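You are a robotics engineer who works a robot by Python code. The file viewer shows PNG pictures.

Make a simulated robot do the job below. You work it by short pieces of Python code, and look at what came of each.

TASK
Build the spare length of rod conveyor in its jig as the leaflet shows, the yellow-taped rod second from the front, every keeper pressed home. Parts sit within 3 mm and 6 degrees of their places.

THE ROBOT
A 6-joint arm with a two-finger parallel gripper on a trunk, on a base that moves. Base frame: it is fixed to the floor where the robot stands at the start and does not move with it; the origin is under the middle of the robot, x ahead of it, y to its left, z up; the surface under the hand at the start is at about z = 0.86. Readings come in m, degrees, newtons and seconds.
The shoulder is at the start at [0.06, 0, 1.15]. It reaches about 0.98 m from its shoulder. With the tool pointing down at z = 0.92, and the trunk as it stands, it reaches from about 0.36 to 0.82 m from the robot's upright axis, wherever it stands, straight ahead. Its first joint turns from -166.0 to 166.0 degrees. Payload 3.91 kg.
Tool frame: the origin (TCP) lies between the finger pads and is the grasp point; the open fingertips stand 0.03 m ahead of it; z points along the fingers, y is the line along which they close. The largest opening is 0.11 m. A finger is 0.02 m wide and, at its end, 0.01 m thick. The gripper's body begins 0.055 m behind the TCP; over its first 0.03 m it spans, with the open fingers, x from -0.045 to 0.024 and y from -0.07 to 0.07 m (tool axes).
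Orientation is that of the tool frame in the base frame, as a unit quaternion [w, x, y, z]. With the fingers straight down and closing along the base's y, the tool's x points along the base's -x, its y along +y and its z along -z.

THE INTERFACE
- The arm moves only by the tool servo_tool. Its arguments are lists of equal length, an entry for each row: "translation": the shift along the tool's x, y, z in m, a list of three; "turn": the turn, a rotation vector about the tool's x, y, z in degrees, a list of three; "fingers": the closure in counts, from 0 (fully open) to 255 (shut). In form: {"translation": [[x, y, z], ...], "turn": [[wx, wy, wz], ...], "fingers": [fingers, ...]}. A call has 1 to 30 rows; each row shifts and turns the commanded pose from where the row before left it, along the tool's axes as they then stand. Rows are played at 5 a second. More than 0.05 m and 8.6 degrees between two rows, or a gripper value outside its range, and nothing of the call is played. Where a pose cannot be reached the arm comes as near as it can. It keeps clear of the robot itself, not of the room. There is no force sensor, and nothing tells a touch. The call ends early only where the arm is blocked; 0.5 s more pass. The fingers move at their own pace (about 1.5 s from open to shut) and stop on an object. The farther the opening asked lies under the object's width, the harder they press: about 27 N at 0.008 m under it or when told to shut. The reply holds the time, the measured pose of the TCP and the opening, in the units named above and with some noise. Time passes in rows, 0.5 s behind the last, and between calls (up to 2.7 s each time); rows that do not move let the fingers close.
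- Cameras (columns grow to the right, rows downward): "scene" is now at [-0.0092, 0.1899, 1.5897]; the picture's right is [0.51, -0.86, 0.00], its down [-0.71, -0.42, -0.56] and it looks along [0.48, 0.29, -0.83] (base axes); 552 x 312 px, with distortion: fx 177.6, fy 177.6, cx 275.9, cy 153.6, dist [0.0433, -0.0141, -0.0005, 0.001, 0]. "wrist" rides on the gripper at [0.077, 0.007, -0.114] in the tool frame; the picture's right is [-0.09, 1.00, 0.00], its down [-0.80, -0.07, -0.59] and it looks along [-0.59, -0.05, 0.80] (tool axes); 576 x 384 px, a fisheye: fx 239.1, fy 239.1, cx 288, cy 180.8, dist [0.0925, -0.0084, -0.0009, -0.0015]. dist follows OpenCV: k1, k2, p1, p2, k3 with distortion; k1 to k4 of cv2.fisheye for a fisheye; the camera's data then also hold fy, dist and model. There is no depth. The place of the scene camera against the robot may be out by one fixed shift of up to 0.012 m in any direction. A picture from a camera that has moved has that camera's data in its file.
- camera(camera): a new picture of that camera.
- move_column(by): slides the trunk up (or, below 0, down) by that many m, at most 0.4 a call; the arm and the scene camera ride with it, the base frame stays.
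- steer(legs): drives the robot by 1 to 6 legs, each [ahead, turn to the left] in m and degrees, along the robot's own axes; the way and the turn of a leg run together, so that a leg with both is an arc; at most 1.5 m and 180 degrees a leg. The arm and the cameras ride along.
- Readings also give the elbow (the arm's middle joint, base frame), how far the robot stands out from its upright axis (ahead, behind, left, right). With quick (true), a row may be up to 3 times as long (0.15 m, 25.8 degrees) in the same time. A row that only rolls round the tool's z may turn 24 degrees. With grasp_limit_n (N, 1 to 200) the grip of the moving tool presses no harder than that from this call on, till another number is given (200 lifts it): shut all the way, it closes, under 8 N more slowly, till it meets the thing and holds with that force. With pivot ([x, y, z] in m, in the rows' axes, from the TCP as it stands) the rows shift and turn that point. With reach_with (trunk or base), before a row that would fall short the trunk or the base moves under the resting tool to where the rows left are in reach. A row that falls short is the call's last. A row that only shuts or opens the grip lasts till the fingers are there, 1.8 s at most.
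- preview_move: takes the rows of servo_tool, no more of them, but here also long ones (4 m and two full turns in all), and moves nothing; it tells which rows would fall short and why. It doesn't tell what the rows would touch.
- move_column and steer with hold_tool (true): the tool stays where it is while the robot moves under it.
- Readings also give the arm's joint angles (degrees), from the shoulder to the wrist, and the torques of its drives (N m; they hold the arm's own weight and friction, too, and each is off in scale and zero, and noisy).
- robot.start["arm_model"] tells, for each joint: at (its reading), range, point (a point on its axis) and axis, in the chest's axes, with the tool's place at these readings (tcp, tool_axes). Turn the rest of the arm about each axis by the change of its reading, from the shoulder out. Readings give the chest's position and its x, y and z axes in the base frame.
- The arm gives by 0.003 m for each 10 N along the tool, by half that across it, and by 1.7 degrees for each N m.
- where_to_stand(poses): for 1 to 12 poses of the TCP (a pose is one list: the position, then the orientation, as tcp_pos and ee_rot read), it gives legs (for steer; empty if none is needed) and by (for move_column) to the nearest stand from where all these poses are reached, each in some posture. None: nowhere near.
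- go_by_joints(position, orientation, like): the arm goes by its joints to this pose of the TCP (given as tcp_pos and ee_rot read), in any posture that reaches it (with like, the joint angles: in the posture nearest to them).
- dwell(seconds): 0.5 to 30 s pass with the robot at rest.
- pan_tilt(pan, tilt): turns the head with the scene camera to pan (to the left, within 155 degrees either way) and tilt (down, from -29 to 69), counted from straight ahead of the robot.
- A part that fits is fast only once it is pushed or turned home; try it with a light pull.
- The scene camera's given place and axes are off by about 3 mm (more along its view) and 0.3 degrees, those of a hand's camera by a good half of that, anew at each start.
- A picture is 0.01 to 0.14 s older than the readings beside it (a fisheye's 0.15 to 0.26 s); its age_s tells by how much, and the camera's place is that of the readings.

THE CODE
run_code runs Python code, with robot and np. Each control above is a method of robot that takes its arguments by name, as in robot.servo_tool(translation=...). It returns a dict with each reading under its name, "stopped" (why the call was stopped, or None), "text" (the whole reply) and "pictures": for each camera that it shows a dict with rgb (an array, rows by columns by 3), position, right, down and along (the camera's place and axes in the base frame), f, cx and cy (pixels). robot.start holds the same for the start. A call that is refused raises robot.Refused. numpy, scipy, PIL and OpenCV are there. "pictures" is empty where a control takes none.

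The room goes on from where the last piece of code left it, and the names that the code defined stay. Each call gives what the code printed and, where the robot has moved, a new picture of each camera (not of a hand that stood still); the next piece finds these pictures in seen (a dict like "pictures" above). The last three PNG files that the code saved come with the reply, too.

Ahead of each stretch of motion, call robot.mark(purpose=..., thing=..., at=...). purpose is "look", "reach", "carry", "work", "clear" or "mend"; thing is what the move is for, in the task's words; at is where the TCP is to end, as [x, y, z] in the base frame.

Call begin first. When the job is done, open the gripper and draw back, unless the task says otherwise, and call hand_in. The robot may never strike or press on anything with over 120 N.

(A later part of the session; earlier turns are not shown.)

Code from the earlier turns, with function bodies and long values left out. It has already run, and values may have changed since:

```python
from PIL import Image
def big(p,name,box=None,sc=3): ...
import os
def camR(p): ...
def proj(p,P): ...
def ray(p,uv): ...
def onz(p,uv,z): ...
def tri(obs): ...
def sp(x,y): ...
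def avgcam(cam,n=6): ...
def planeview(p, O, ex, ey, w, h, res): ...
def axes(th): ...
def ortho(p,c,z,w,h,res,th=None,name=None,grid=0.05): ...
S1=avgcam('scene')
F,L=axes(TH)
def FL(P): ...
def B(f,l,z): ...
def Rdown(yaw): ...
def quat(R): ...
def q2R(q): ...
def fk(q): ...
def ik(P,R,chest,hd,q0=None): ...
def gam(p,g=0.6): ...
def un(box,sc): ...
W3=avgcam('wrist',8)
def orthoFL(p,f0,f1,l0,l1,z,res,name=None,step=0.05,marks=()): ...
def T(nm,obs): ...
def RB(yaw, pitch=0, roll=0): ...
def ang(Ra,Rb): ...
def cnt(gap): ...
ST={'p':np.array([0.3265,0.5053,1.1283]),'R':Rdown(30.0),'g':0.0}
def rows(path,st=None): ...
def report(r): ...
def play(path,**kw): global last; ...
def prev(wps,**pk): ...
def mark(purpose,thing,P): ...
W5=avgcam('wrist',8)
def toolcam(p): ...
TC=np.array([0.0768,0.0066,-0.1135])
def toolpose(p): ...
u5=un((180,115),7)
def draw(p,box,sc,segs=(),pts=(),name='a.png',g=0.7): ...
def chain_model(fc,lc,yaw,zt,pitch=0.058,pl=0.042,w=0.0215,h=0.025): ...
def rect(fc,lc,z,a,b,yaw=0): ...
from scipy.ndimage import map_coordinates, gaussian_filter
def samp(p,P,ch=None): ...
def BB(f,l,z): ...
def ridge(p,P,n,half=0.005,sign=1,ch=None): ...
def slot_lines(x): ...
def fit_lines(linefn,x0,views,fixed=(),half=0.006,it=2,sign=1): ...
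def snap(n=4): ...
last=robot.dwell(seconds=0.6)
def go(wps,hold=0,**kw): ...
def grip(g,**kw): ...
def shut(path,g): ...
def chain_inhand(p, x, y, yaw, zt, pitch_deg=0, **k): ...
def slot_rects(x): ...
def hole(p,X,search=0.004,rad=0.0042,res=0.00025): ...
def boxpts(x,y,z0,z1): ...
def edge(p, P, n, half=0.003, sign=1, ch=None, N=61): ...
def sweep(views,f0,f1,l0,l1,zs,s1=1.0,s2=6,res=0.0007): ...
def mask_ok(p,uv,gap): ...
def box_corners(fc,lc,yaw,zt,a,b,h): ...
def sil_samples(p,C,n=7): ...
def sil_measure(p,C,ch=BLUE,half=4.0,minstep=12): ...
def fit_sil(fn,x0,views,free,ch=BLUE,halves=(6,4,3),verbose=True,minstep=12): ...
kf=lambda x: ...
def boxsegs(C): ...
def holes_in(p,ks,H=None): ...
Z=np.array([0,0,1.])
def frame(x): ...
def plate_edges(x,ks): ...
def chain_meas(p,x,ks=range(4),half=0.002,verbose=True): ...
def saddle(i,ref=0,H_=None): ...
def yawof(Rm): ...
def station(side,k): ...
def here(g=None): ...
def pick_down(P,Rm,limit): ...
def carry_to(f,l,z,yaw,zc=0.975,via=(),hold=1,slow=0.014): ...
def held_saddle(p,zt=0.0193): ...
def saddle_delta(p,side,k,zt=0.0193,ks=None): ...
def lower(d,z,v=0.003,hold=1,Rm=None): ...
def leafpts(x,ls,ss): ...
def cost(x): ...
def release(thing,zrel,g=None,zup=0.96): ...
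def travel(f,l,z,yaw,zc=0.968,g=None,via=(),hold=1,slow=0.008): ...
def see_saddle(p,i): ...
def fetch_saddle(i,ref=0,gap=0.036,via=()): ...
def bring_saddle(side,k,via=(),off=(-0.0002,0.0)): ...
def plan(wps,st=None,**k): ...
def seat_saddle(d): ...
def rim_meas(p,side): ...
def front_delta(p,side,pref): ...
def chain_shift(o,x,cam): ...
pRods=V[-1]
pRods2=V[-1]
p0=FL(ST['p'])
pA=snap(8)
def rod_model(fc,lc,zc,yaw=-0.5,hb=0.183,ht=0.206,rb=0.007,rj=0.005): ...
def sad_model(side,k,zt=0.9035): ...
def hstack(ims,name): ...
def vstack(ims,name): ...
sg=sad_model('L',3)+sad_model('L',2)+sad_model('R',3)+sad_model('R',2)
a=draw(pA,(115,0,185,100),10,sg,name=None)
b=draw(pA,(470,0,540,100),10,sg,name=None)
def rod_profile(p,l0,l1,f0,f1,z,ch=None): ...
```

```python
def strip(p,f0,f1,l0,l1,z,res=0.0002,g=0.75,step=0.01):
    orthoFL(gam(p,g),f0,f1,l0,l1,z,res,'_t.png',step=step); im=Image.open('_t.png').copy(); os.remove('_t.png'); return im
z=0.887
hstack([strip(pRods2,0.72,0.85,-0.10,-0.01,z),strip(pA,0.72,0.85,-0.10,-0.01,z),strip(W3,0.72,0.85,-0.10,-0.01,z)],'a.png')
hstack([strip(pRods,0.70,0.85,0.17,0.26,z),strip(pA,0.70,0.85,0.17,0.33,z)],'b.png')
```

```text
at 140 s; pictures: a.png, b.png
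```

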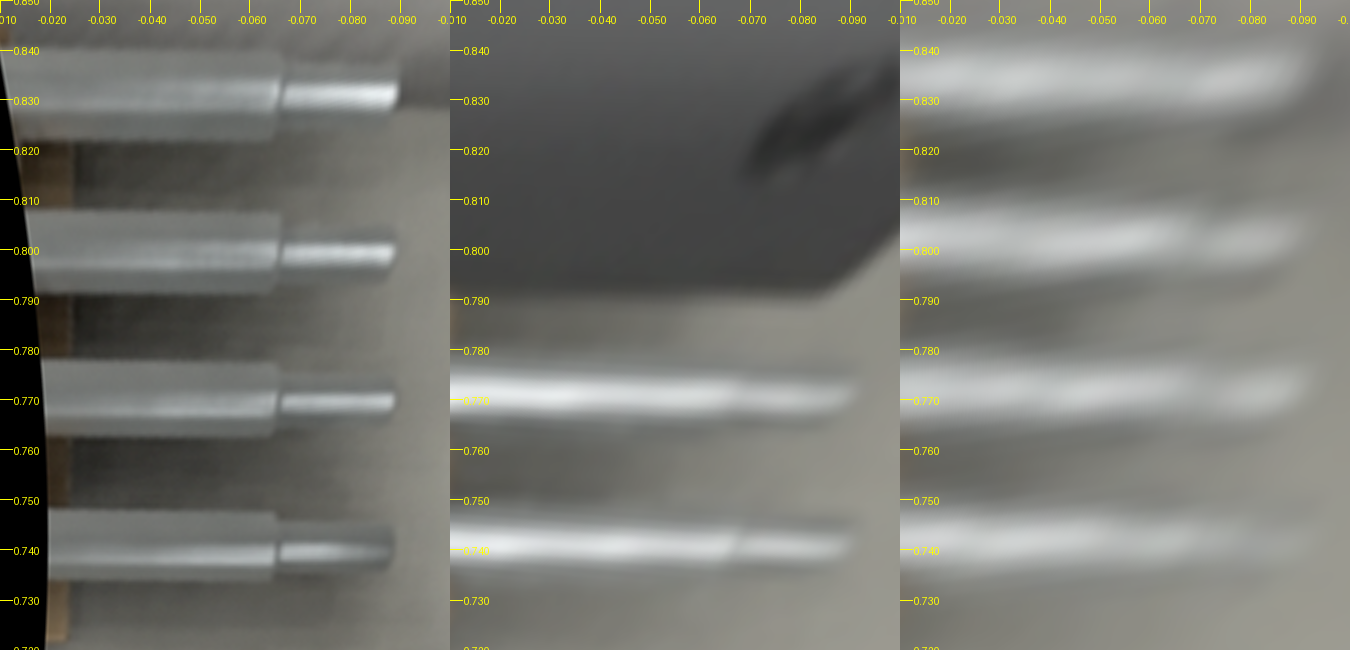

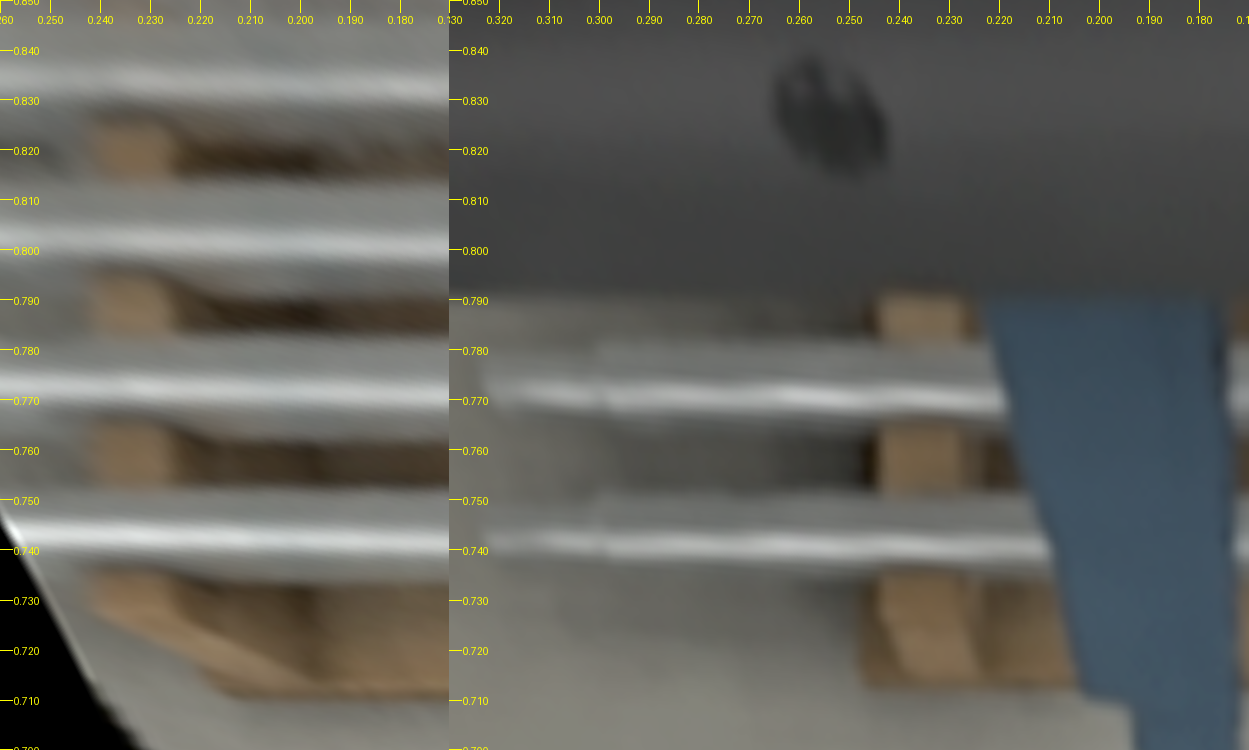

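```python
c=toolcam(W5)
for nm,uv in [('step in',u5(1232,243)),('step out',u5(1297,252)),('tip out',u5(1170,112)),('root out',u5(1470,585))]:
    r_=ray(c,uv)[0]; print(nm,(np.round((TC+r_*(0.0095-TC[0])/r_[0])*1000,1)))
for uv in[(400/3,447/3),(440/3,456/3)]: print('wall foot',FL(onz(S1,uv,0)).round(3))
big(gam(S1,0.6),'a.png',(110,130,180,180),14)
big(gam(pA,0.7),'b.png',(420,170,520,240),12)
big(gam(pRods,0.7),'c.png',(340,100,576,200),6)
```

```text
step in [ 9.5 39.1  3.4]
step out [ 9.5 43.9  1.4]
tip out [ 9.5 39.2 28.7]
root out [  9.5  44.1 -39.6]
wall foot [[0.874 1.919 0.   ]]
wall foot [[0.866 1.758 0.   ]]
at 140 s; pictures: a.png, b.png, c.png
```

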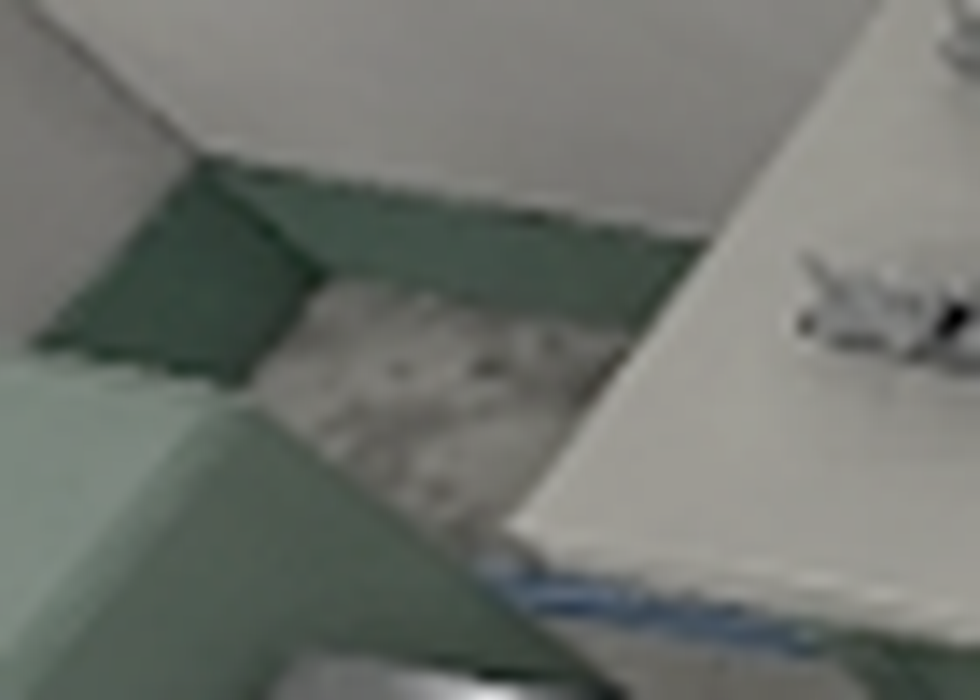

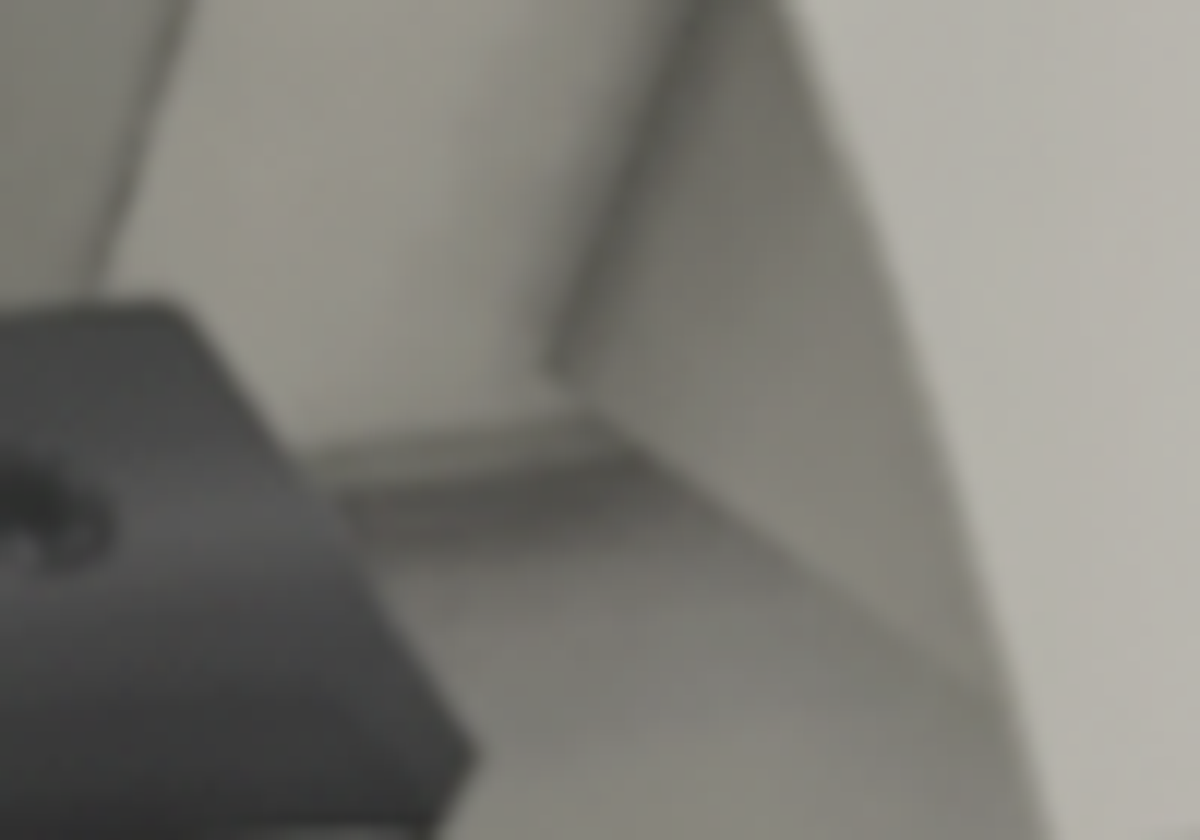

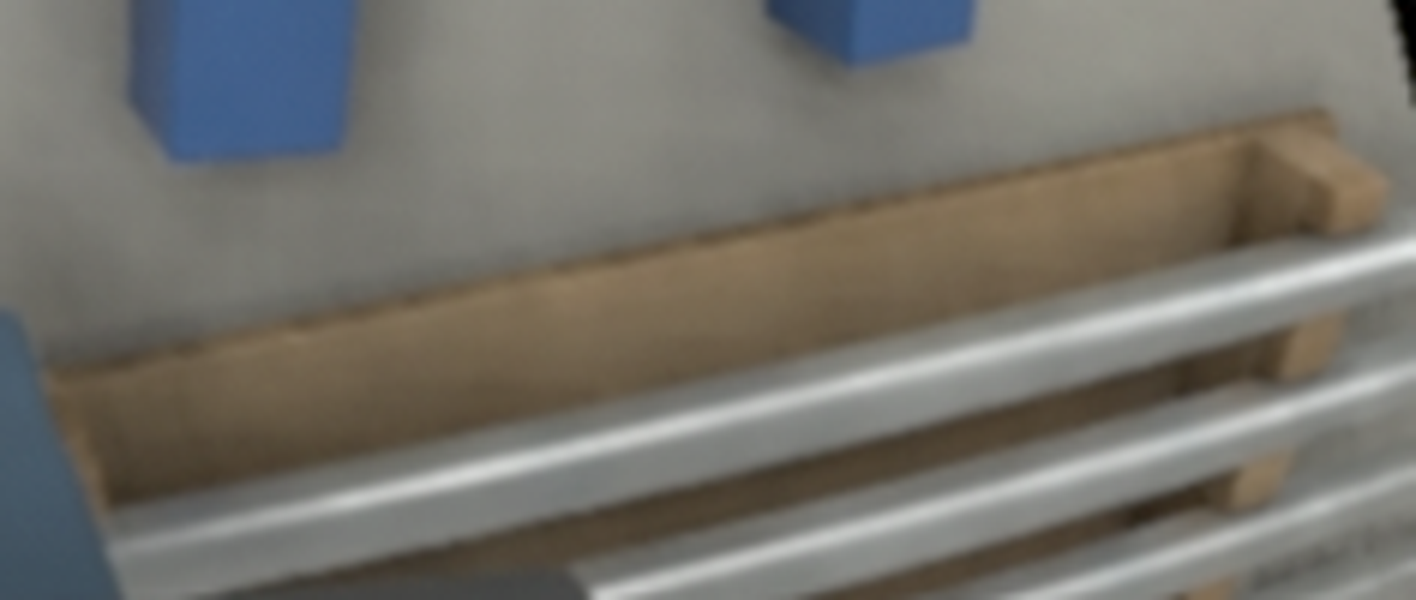

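```python
np.set_printoptions(suppress=True,linewidth=160)
KD_=(0.0412,0.0212,0.020)
def fit_keeper(x,views,free=(0,1,2),halves=(7,4,3),verbose=True):
    return fit_sil(kf,[x[0],x[1],x[2],x[3] if len(x)>3 else 0.879,*KD_],views,free,halves=halves,verbose=verbose)[:4]
KE=fit_keeper([0.668,0.127,0],[pA]); KF=fit_keeper([0.665,0.036,-8],[pA])
fit_keeper(KE,[pRods]); fit_keeper(KF,[pRods]);
RODL=0.1165
def rodf(i): return 0.7422+0.0298*i
def rod_pose(f,l,z,tilt,yaw=-90.5,zt=0.019):
    Rm=RB(yaw,0,-tilt); return B(f,l,z)-Rm[:,2]*zt,Rm
P,Rm=rod_pose(rodf(0),RODL,0.887,0)
mark('reach','rod',P)
go([dict(p=P+Z*0.06,R=Rm,r=0.03),dict(p=P+Z*0.034),dict(p=P+Z*0.026,v=0.005)],hold=2,vend=0.003)
p=snap(4)
strip(p,0.63,0.86,0.05,0.23,0.887).save('a.png')
fit_keeper(KE,[p]);
```

```text
fit [ 0.6737  0.1258 -1.1649  0.879   0.0412  0.0212  0.02  ] n/res [(34, 0.25)]
  fit [ 0.6699  0.0337 -8.1612  0.879   0.0412  0.0212  0.02  ] n/res [(52, 0.17)]
  fit [0.6734 0.1269 1.3497 0.879  0.0412 0.0212 0.02  ] n/res [(83, 0.18)]
  fit [ 0.6703  0.0345 -7.9239  0.879   0.0412  0.0212  0.02  ] n/res [(93, 0.17)]
t 143.6 cmd [0.7422 0.1165 0.932 ] meas-cmd mm [-1.2  2.3 -0.5] rot [-0.32  0.06  0.06] gap 0.0197 stopped None
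   q [18.0, 42.2, 0.0, 76.8, -0.3, 61.0, 83.2] tau [0.8, -23.81, 0.08, -7.42, -0.06, 0.28, 0.0] chest [0.0483 0.1895 1.0122]
   cam-pose [0.742  0.1182 0.9323] minus cmd mm [-0.2  1.7  0.3] rot [-0.34  0.04  0.08]
  fit [0.6733 0.128  1.558  0.879  0.0412 0.0212 0.02  ] n/res [(70, 0.18)]
at 144 s; pictures: scene, wrist, a.png
```

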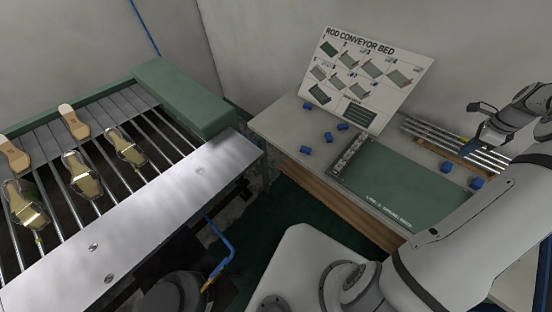

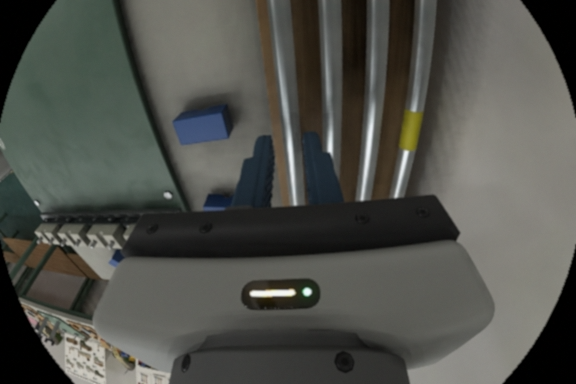

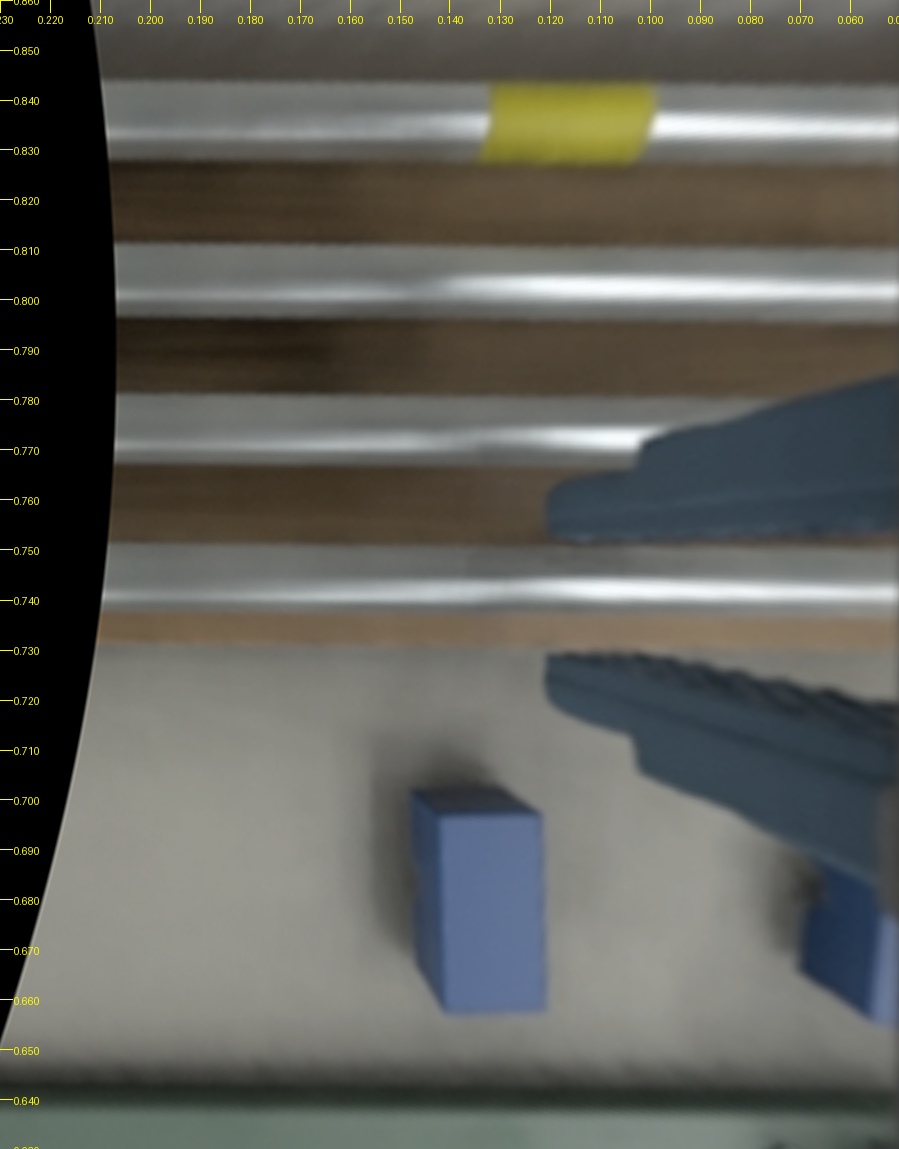

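```python
ROD0=p
def rod_grip(P,Rm):
    path=plan([dict(p=P-Rm[:,2]*0.021,R=Rm,r=0.003),dict(p=P,v=0.008)],vend=0.003)
    play(shut(path+[path[-1]],255),grasp_limit_n=200)
    assert 0.010<last['finger_gap']<0.017
def rod_station(k):
    c=(station('L',k)+station('R',k))/2; return FL(c)[0],FL(c)[1]+0.0006
def rod_carry(k,tilt=0):
    f,l=rod_station(k); p0=FL(ST['p']); Rv=RB(-90.5)
    mark('carry','rod',B(f,l,0.9225))
    wps=[dict(p=B(p0[0],p0[1],0.972),r=0.025),dict(p=B(0.655,0.128,0.972),R=Rv,r=0.04),dict(p=B(f,l,0.972),r=0.02),dict(p=B(f,l,0.944)),dict(p=B(f,l,0.933),v=0.005)]
    path=[here()]+plan(wps,acc=0.009,vend=0.002); play(path+[path[-1]]*2)
    return snap(6)
P,Rm=rod_pose(0.7447,0.1172,0.885,0)
rod_grip(P,Rm); pG=snap(3)
p=rod_carry(3)
sg=sum([sad_model('R',k) for k in range(4)],[])
draw(p,(0,170,200,320),7,sg,name='a.png')
strip(p,0.45,0.72,0.13,0.32,p['P'][2]-0.019,res=0.0003).save('b.png')
```

```text
t 145.9 cmd [0.7447 0.1172 0.904 ] meas-cmd mm [-0.9 -0.5  0.2] rot [-0.32  0.06  0.06] gap 0.0129 stopped None
   q [18.0, 44.5, 0.0, 77.2, -0.3, 58.4, 83.2] tau [0.23, -25.25, 0.22, -8.38, -0.08, 0.38, 0.09] chest [0.0485 0.1895 1.0122]
   cam-pose [0.7453 0.1174 0.9041] minus cmd mm [0.6 0.2 0.1] rot [-0.24  0.12  0.1 ]
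t 149.4 cmd [0.5831 0.2202 0.933 ] meas-cmd mm [ 0.3 -1.1  0.8] rot [0.06 0.32 0.06] gap 0.0129 stopped None
   q [8.4, 21.8, 0.0, 112.3, 0.1, 46.1, 92.6] tau [0.14, -16.54, 0.53, -7.18, -0.06, 0.31, 0.1] chest [0.0484 0.1895 1.0122]
   cam-pose [0.5827 0.2197 0.9348] minus cmd mm [-0.5 -0.6  1.8] rot [0.07 0.32 0.03]
at 149 s; pictures: scene, wrist, a.png, b.png
```

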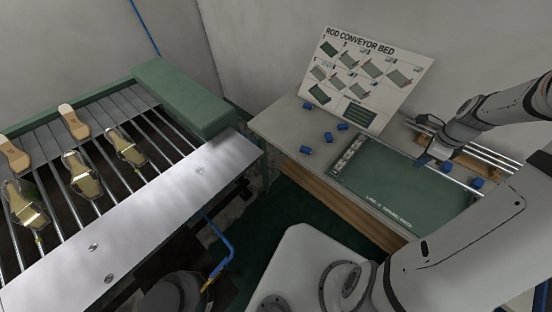

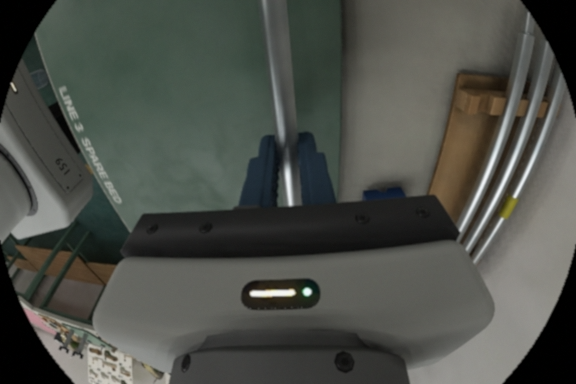

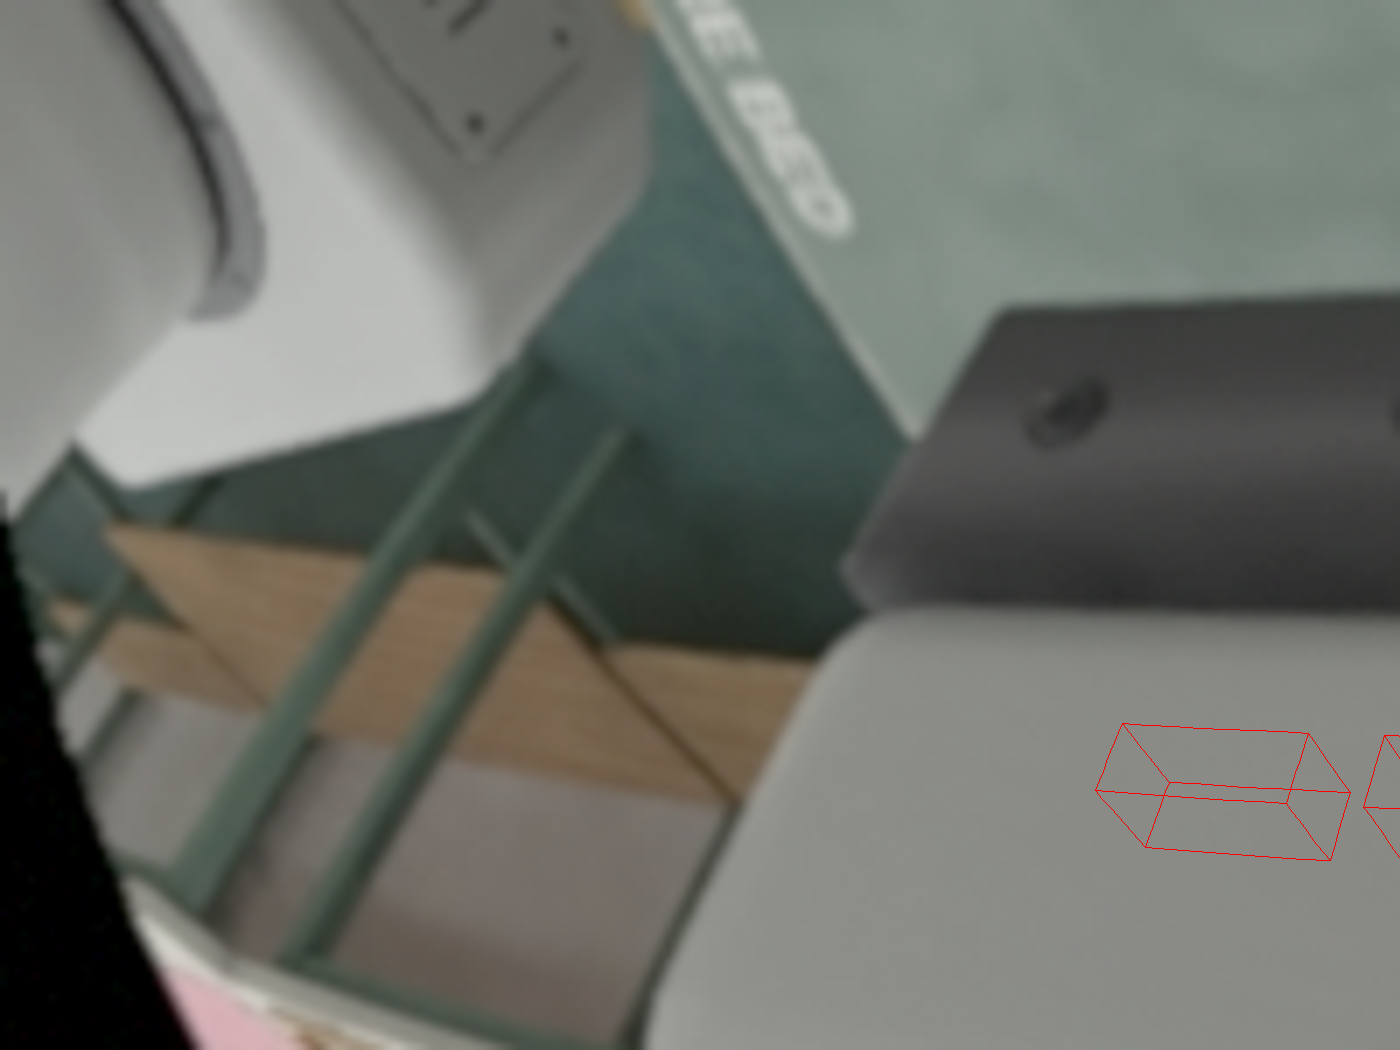

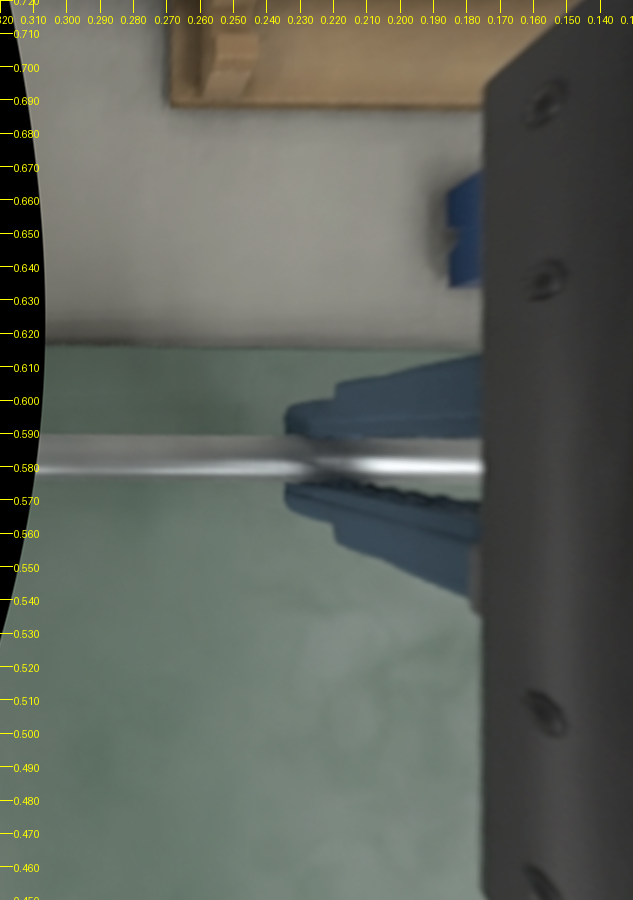

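```python
BR=(1,-0.2,-0.8)
def reg_feats(p):
    o={}
    fs=np.arange(0.728,0.737,0.001); P=BB(fs,fs*0+0.256,0.863); m=mask_ok(p,proj(p,P),p['gap'])
    if m.sum()>3: d,st=edge(p,P[m],L,0.006,-1,BR); o['rackL']=0.256+np.median(d)
    ls=np.arange(0.19,0.30,0.004); P=BB(0.6245+(ls-0.22)*0.0087,ls,0.869); m=mask_ok(p,proj(p,P),p['gap'])
    if m.sum()>3: d,st=edge(p,P[m],F,0.004,1,(1,-0.5,0)); o['plateB']=0.6245+np.median(d); o['yaw']=-0.5-np.degrees(np.polyfit(ls[m],d,1)[0])
    ls=np.arange(0.17,0.28,0.004); P=BB(0.3685+(ls-0.22)*0.0087,ls,0.869); m=mask_ok(p,proj(p,P),p['gap'])
    if m.sum()>3: d,st=edge(p,P[m],F,0.004,-1,(1,-0.5,0)); o['plateF']=0.3685+np.median(d); o['yawF']=-0.5-np.degrees(np.polyfit(ls[m],d,1)[0])
    return {k:round(float(v),4) for k,v in o.items()}
print('pA',reg_feats(pA)); print('now',reg_feats(p))
def rod_inhand(p,zt=0.019):
    c=toolcam(p); c['rgb']=p['rgb']; out=[]
    for x0 in(0.08,0.06,0.04,0.025):
        P=np.c_[np.linspace(x0-0.006,x0+0.006,9),np.zeros(9),np.full(9,zt)]; Y=np.array([0,1.,0])
        a=np.median(edge(c,P+Y*0.007,Y,0.003,-1,(1,-0.6,0.3))[0]); b=np.median(edge(c,P-Y*0.007,-Y,0.003,-1,(1,-0.6,0.3))[0])
        out.append((x0,round((a-b)/2*1000,2),round(14+(a+b)*1000,2)))
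    print('   rod x, y mm, width',out)
rod_inhand(p)
S=avgcam('scene',6); f,l=rod_station(3)
draw(S,(330,115,490,215),9,name='a.png')
```

```text
pA {'rackL': 0.256, 'plateB': 0.6267, 'yaw': -0.4898}
now {'rackL': 0.2582, 'plateB': 0.6255, 'yaw': -1.7954, 'plateF': 0.3685, 'yawF': -0.4271}
   rod x, y mm, width [(0.08, np.float64(0.77), np.float64(11.75)), (0.06, np.float64(0.75), np.float64(11.63)), (0.04, np.float64(0.85), np.float64(11.59)), (0.025, np.float64(0.89), np.float64(11.54))]
at 149 s; pictures: a.png
```

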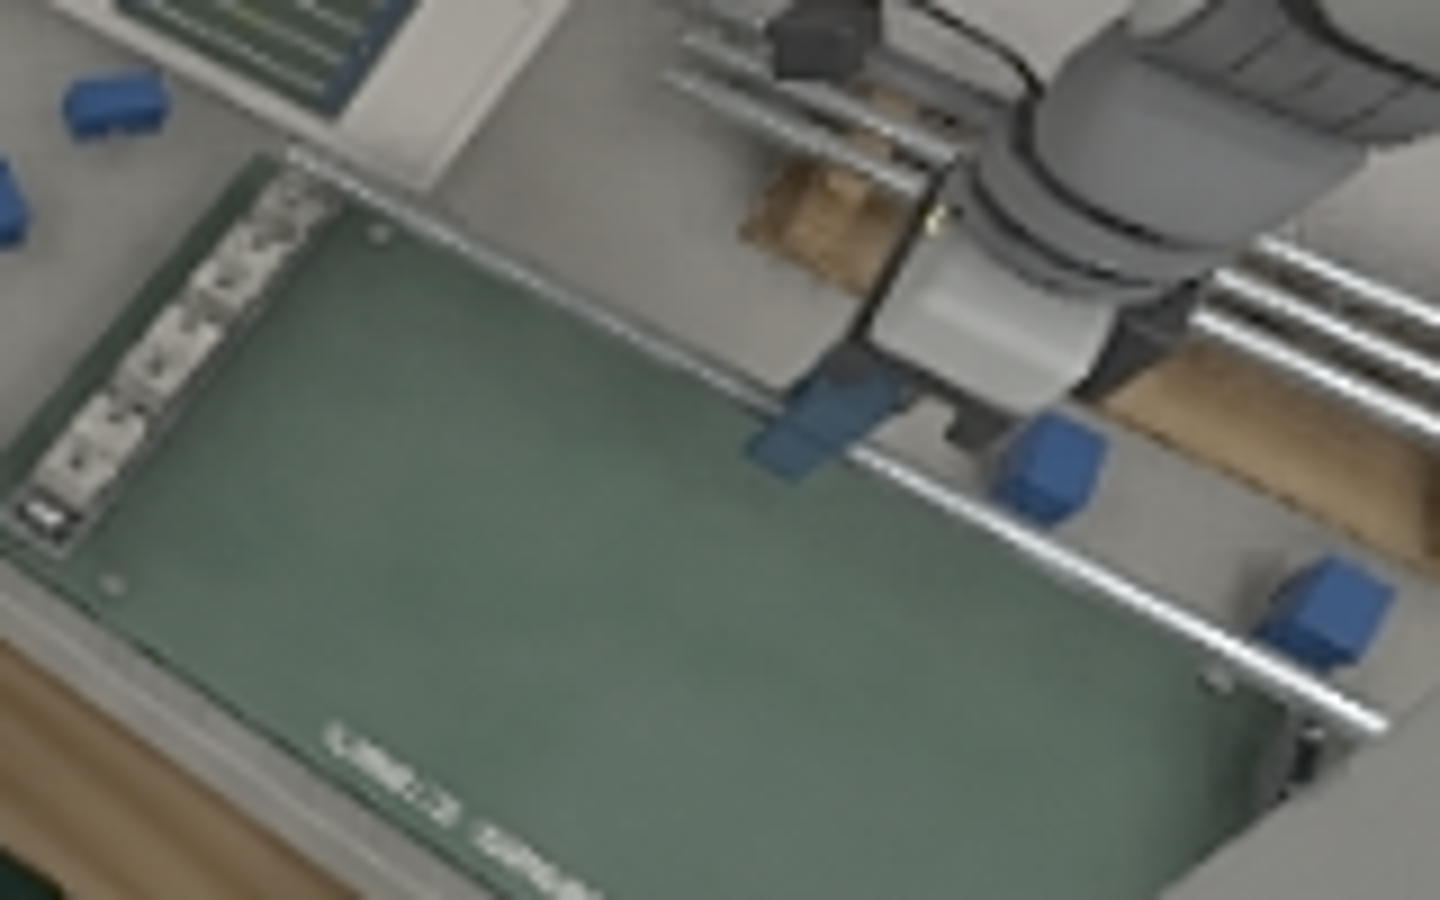

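```python
lower(B(0,0.0008,0),0.9205,v=0.004,hold=2)
p=snap(4); rod_inhand(p)
S=avgcam('scene',6)
draw(S,(330,115,490,215),9,name='a.png')
```

```text
t 150.6 cmd [0.5831 0.221  0.9205] meas-cmd mm [-1.2 -0.3  1.8] rot [-0.07  0.09  0.06] gap 0.0129 stopped None
   q [8.2, 22.9, 0.0, 112.8, -0.2, 44.5, 93.0] tau [0.34, -15.57, 0.35, -5.32, 0.24, 0.3, 0.01] chest [0.0481 0.1894 1.0123]
   cam-pose [0.5835 0.2209 0.9231] minus cmd mm [ 0.4 -0.1  2.6] rot [-0.19  0.23 -0.02]
   rod x, y mm, width [(0.08, np.float64(0.76), np.float64(11.72)), (0.06, np.float64(0.76), np.float64(11.61)), (0.04, np.float64(0.85), np.float64(11.57)), (0.025, np.float64(0.88), np.float64(11.56))]
at 151 s; pictures: scene, wrist, a.png
```

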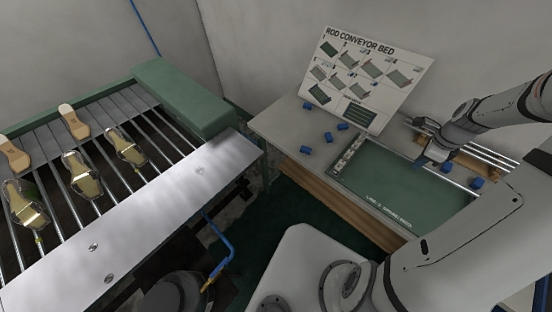

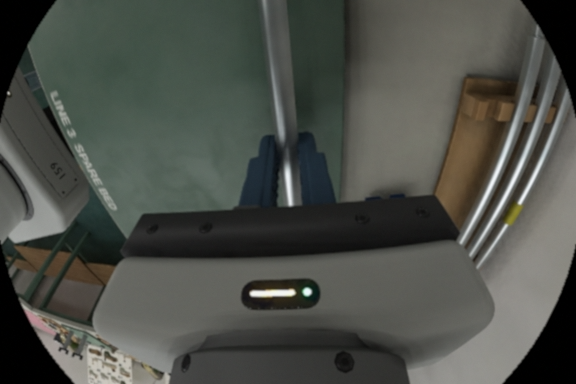

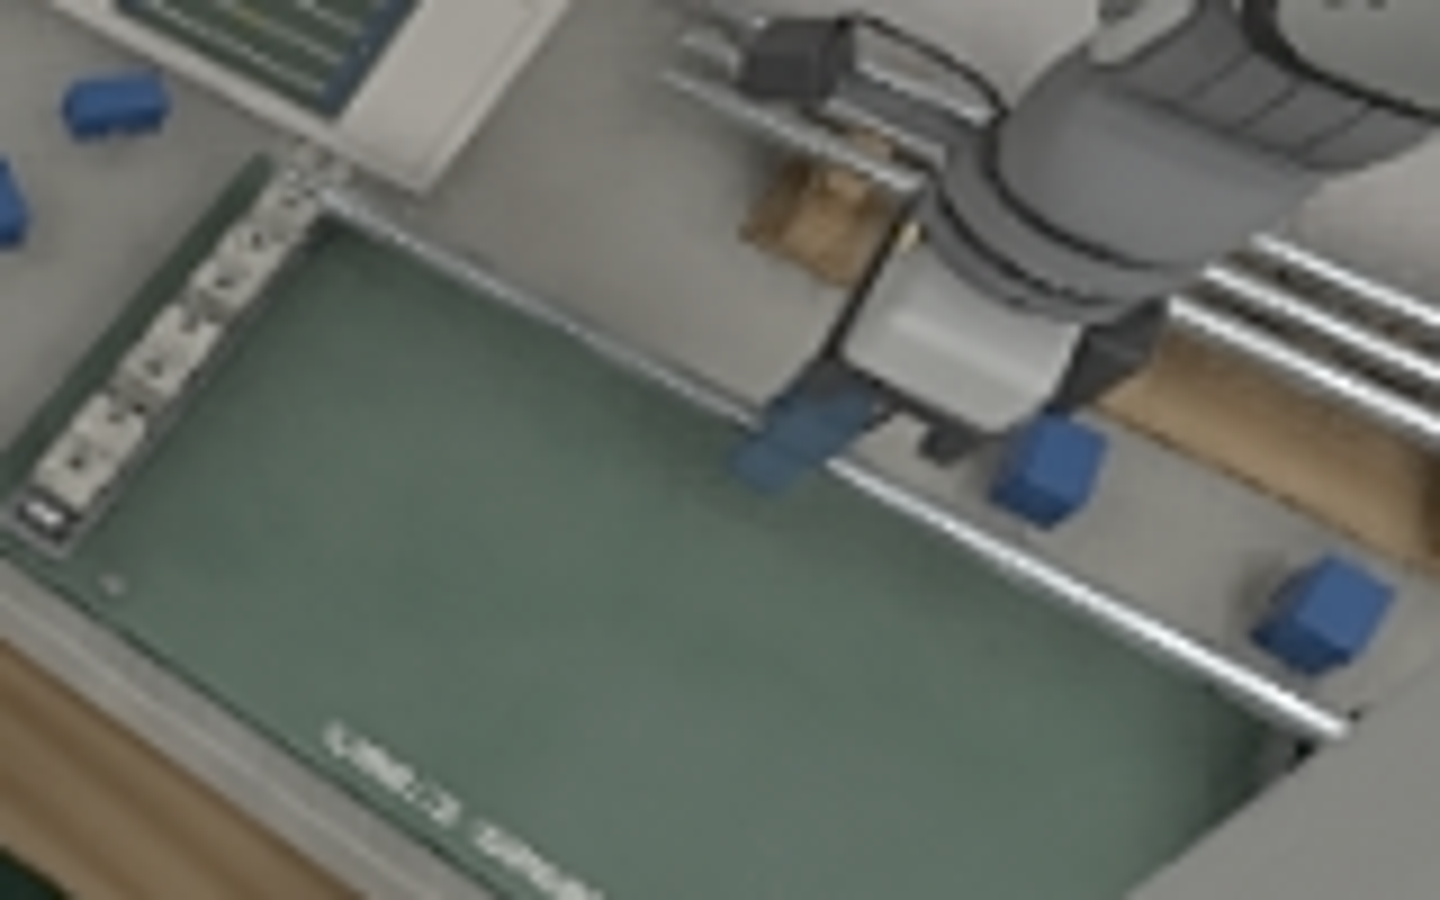

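```python
GR_=cnt(0.020)
def rod_approach(f,l,tilt,first=None):
    P,Rm=rod_pose(f,l,0.885,tilt); mark('reach','rod',P); zc=Rm[:,2]; p0=FL(ST['p'])
    go([dict(p=B(p0[0],p0[1],0.968),r=0.02),dict(p=P-zc*0.062,R=Rm,r=0.025),dict(p=P-zc*0.036),dict(p=P-zc*0.028,v=0.005)],hold=2,vend=0.003,acc=0.013)
    p=snap(4); return p,P,Rm
def rod_lateral(p,P,Rm,f):
    # the rod's side position in the tool frame, from its edges against the wooden board
    c=toolcam(p); c['rgb']=p['rgb']; zt=0.019+0.028; Y=np.array([0,1.,0]); ys=np.arange(-0.016,0.016,0.0001); out=[]
    for x0 in(0.07,0.035):
        Q=np.array([[x,0,zt] for x in np.linspace(x0-0.012,x0+0.012,13)])
        pr=samp(c,Q[:,None,:]+ys[None,:,None]*Y,(-1,0,1)).mean(0); lum=samp(c,Q[:,None,:]+ys[None,:,None]*Y).mean(0); pr=gaussian_filter(pr/lum,3); g=np.gradient(pr)
        a=ys[np.argmax(np.where(ys<0,g,-9))]; b=ys[np.argmin(np.where(ys>0,g,9))]; out.append(((a+b)/2,b-a))
    print('   rod y / width mm',(np.array(out)*1000).round(2).tolist()); return np.mean([o[0] for o in out])
release('rod',0.9225,g=GR_)
p,P,Rm=rod_approach(0.775,0.117,0)
y=rod_lateral(p,P,Rm,0.775); fit_keeper(KE,[p])
strip(p,0.72,0.86,0.05,0.23,0.885).save('b.png')
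f,l=rod_station(3)
draw(p,(30,190,150,280),11,rod_model(f,l-0.0006,0.9035,hb=0.181,ht=0.205),name='a.png')
```

```text
t 151.3 cmd [0.5831 0.221  0.9225] meas-cmd mm [-1.7  0.6  1.2] rot [-0.07  0.09  0.06] gap 0.0199 stopped None
   q [8.1, 22.7, 0.0, 112.9, -0.2, 44.5, 93.1] tau [0.92, -16.34, 0.25, -6.24, -0.03, 0.3, 0.03] chest [0.0484 0.1894 1.0122]
t 154.0 cmd [0.775 0.117 0.932] meas-cmd mm [-0.5 -0.1  0.2] rot [-0.07  0.09  0.06] gap 0.0199 stopped None
   q [17.7, 47.4, 0.0, 67.0, -0.2, 65.8, 83.4] tau [0.76, -25.29, 0.11, -7.63, -0.01, 0.22, 0.06] chest [0.0483 0.1895 1.0122]
   cam-pose [0.7764 0.1171 0.9335] minus cmd mm [1.4 0.1 1.5] rot [-0.14  0.2   0.05]
   rod y / width mm [[-1.1, 14.0], [-1.1, 14.0]]
  fit [0.6743 0.1274 1.8721 0.879  0.0412 0.0212 0.02  ] n/res [(75, 0.2)]
at 154 s; pictures: scene, wrist, b.png, a.png
```

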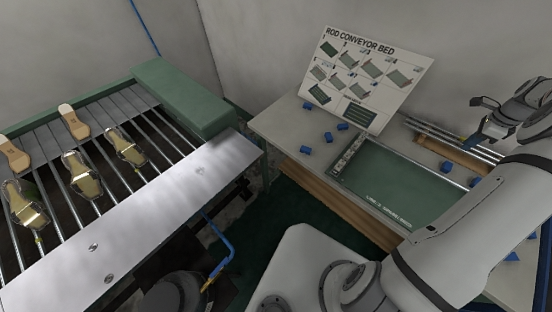

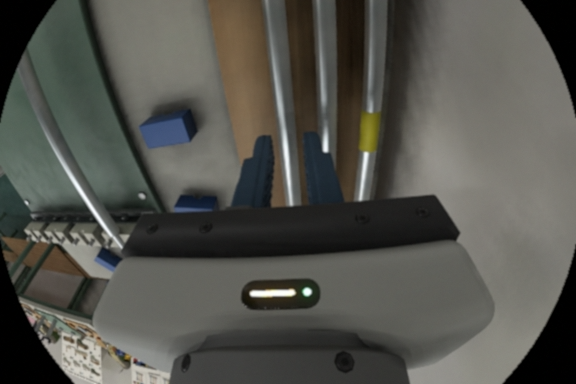

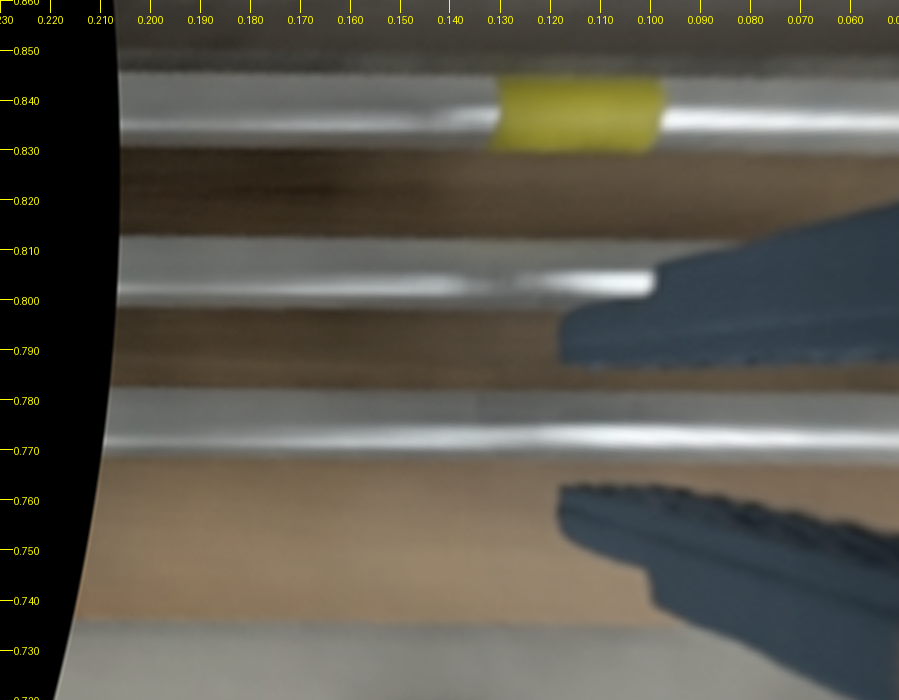

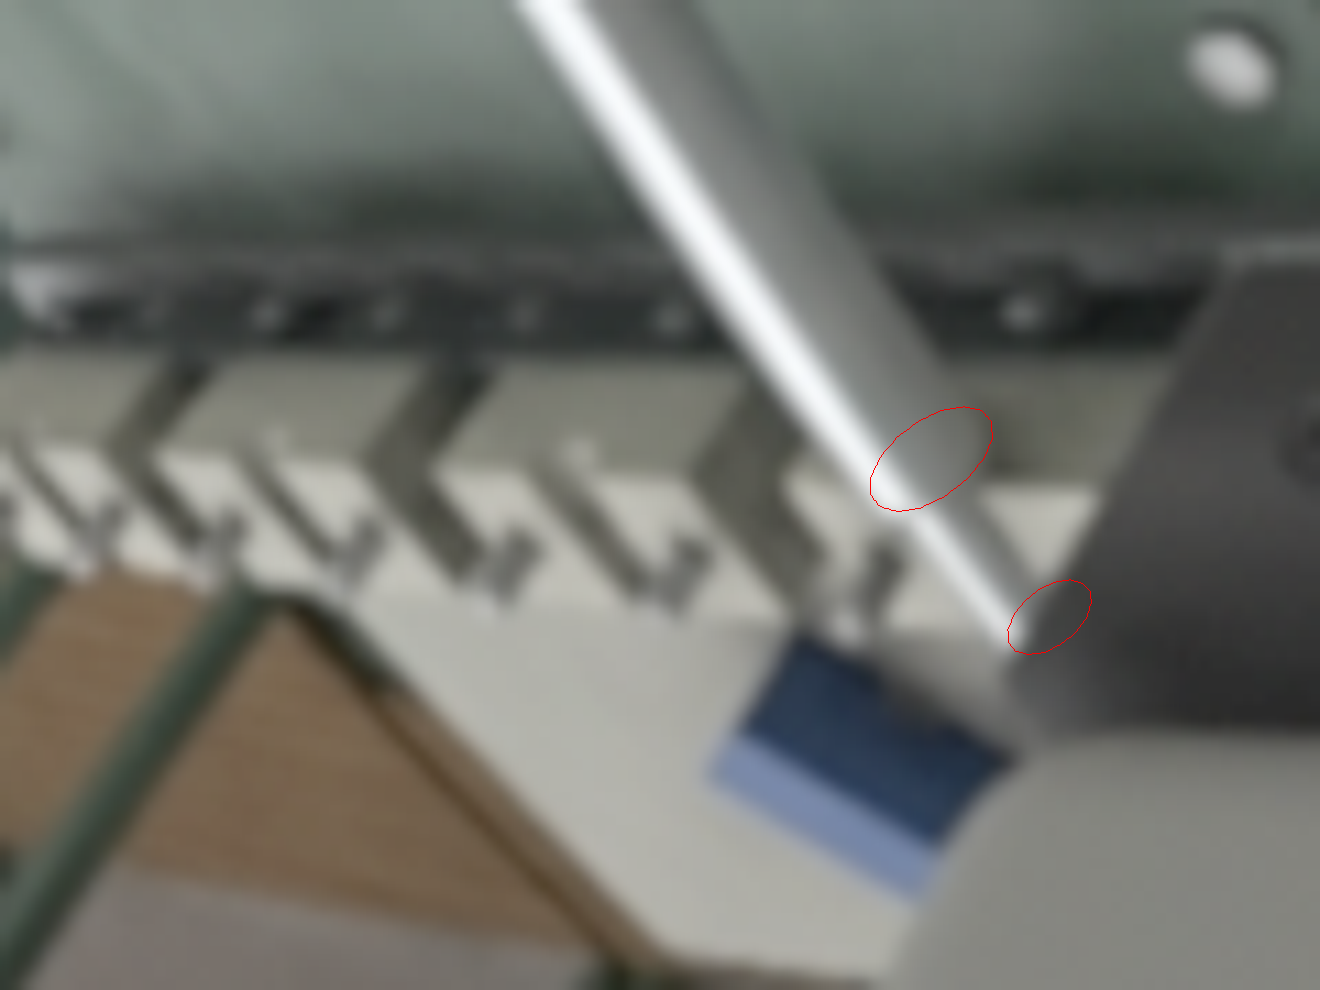

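```python
P=P+Rm[:,1]*(y+0.0004)+L*0.0006
rod_grip(P,Rm)
def rod_station(k):
    c=(station('L',k)+station('R',k))/2; return FL(c)[0],FL(c)[1]+0.0013
p=rod_carry(2); print(reg_feats(p)); rod_inhand(p)
S=avgcam('scene',4); draw(S,(330,115,490,215),9,name='a.png')
```

```text
t 155.7 cmd [0.7743 0.1176 0.904 ] meas-cmd mm [-1.5 -0.   0. ] rot [-0.07  0.09  0.06] gap 0.0128 stopped None
   q [17.7, 48.9, 0.0, 68.8, -0.2, 62.6, 83.4] tau [0.71, -25.36, 0.3, -7.08, -0.04, 0.35, 0.06] chest [0.0484 0.1895 1.0122]
t 159.2 cmd [0.5251 0.2214 0.933 ] meas-cmd mm [-1.  -0.1  2.1] rot [-0.07  0.09  0.06] gap 0.0128 stopped None
   q [7.8, 15.2, 0.0, 122.7, -0.2, 42.3, 93.4] tau [1.1, -14.56, 0.17, -6.46, -0.05, 0.16, 0.09] chest [0.0482 0.1895 1.0122]
   cam-pose [0.5247 0.2209 0.9354] minus cmd mm [-0.5 -0.5  2.4] rot [-0.19  0.28  0.06]
{'rackL': 0.2574, 'plateB': 0.6238, 'yaw': -0.6112, 'plateF': 0.3666, 'yawF': -0.6843}
   rod x, y mm, width [(0.08, np.float64(0.83), np.float64(11.59)), (0.06, np.float64(0.82), np.float64(11.52)), (0.04, np.float64(0.89), np.float64(11.46)), (0.025, np.float64(0.96), np.float64(11.47))]
at 159 s; pictures: scene, wrist, a.png
```

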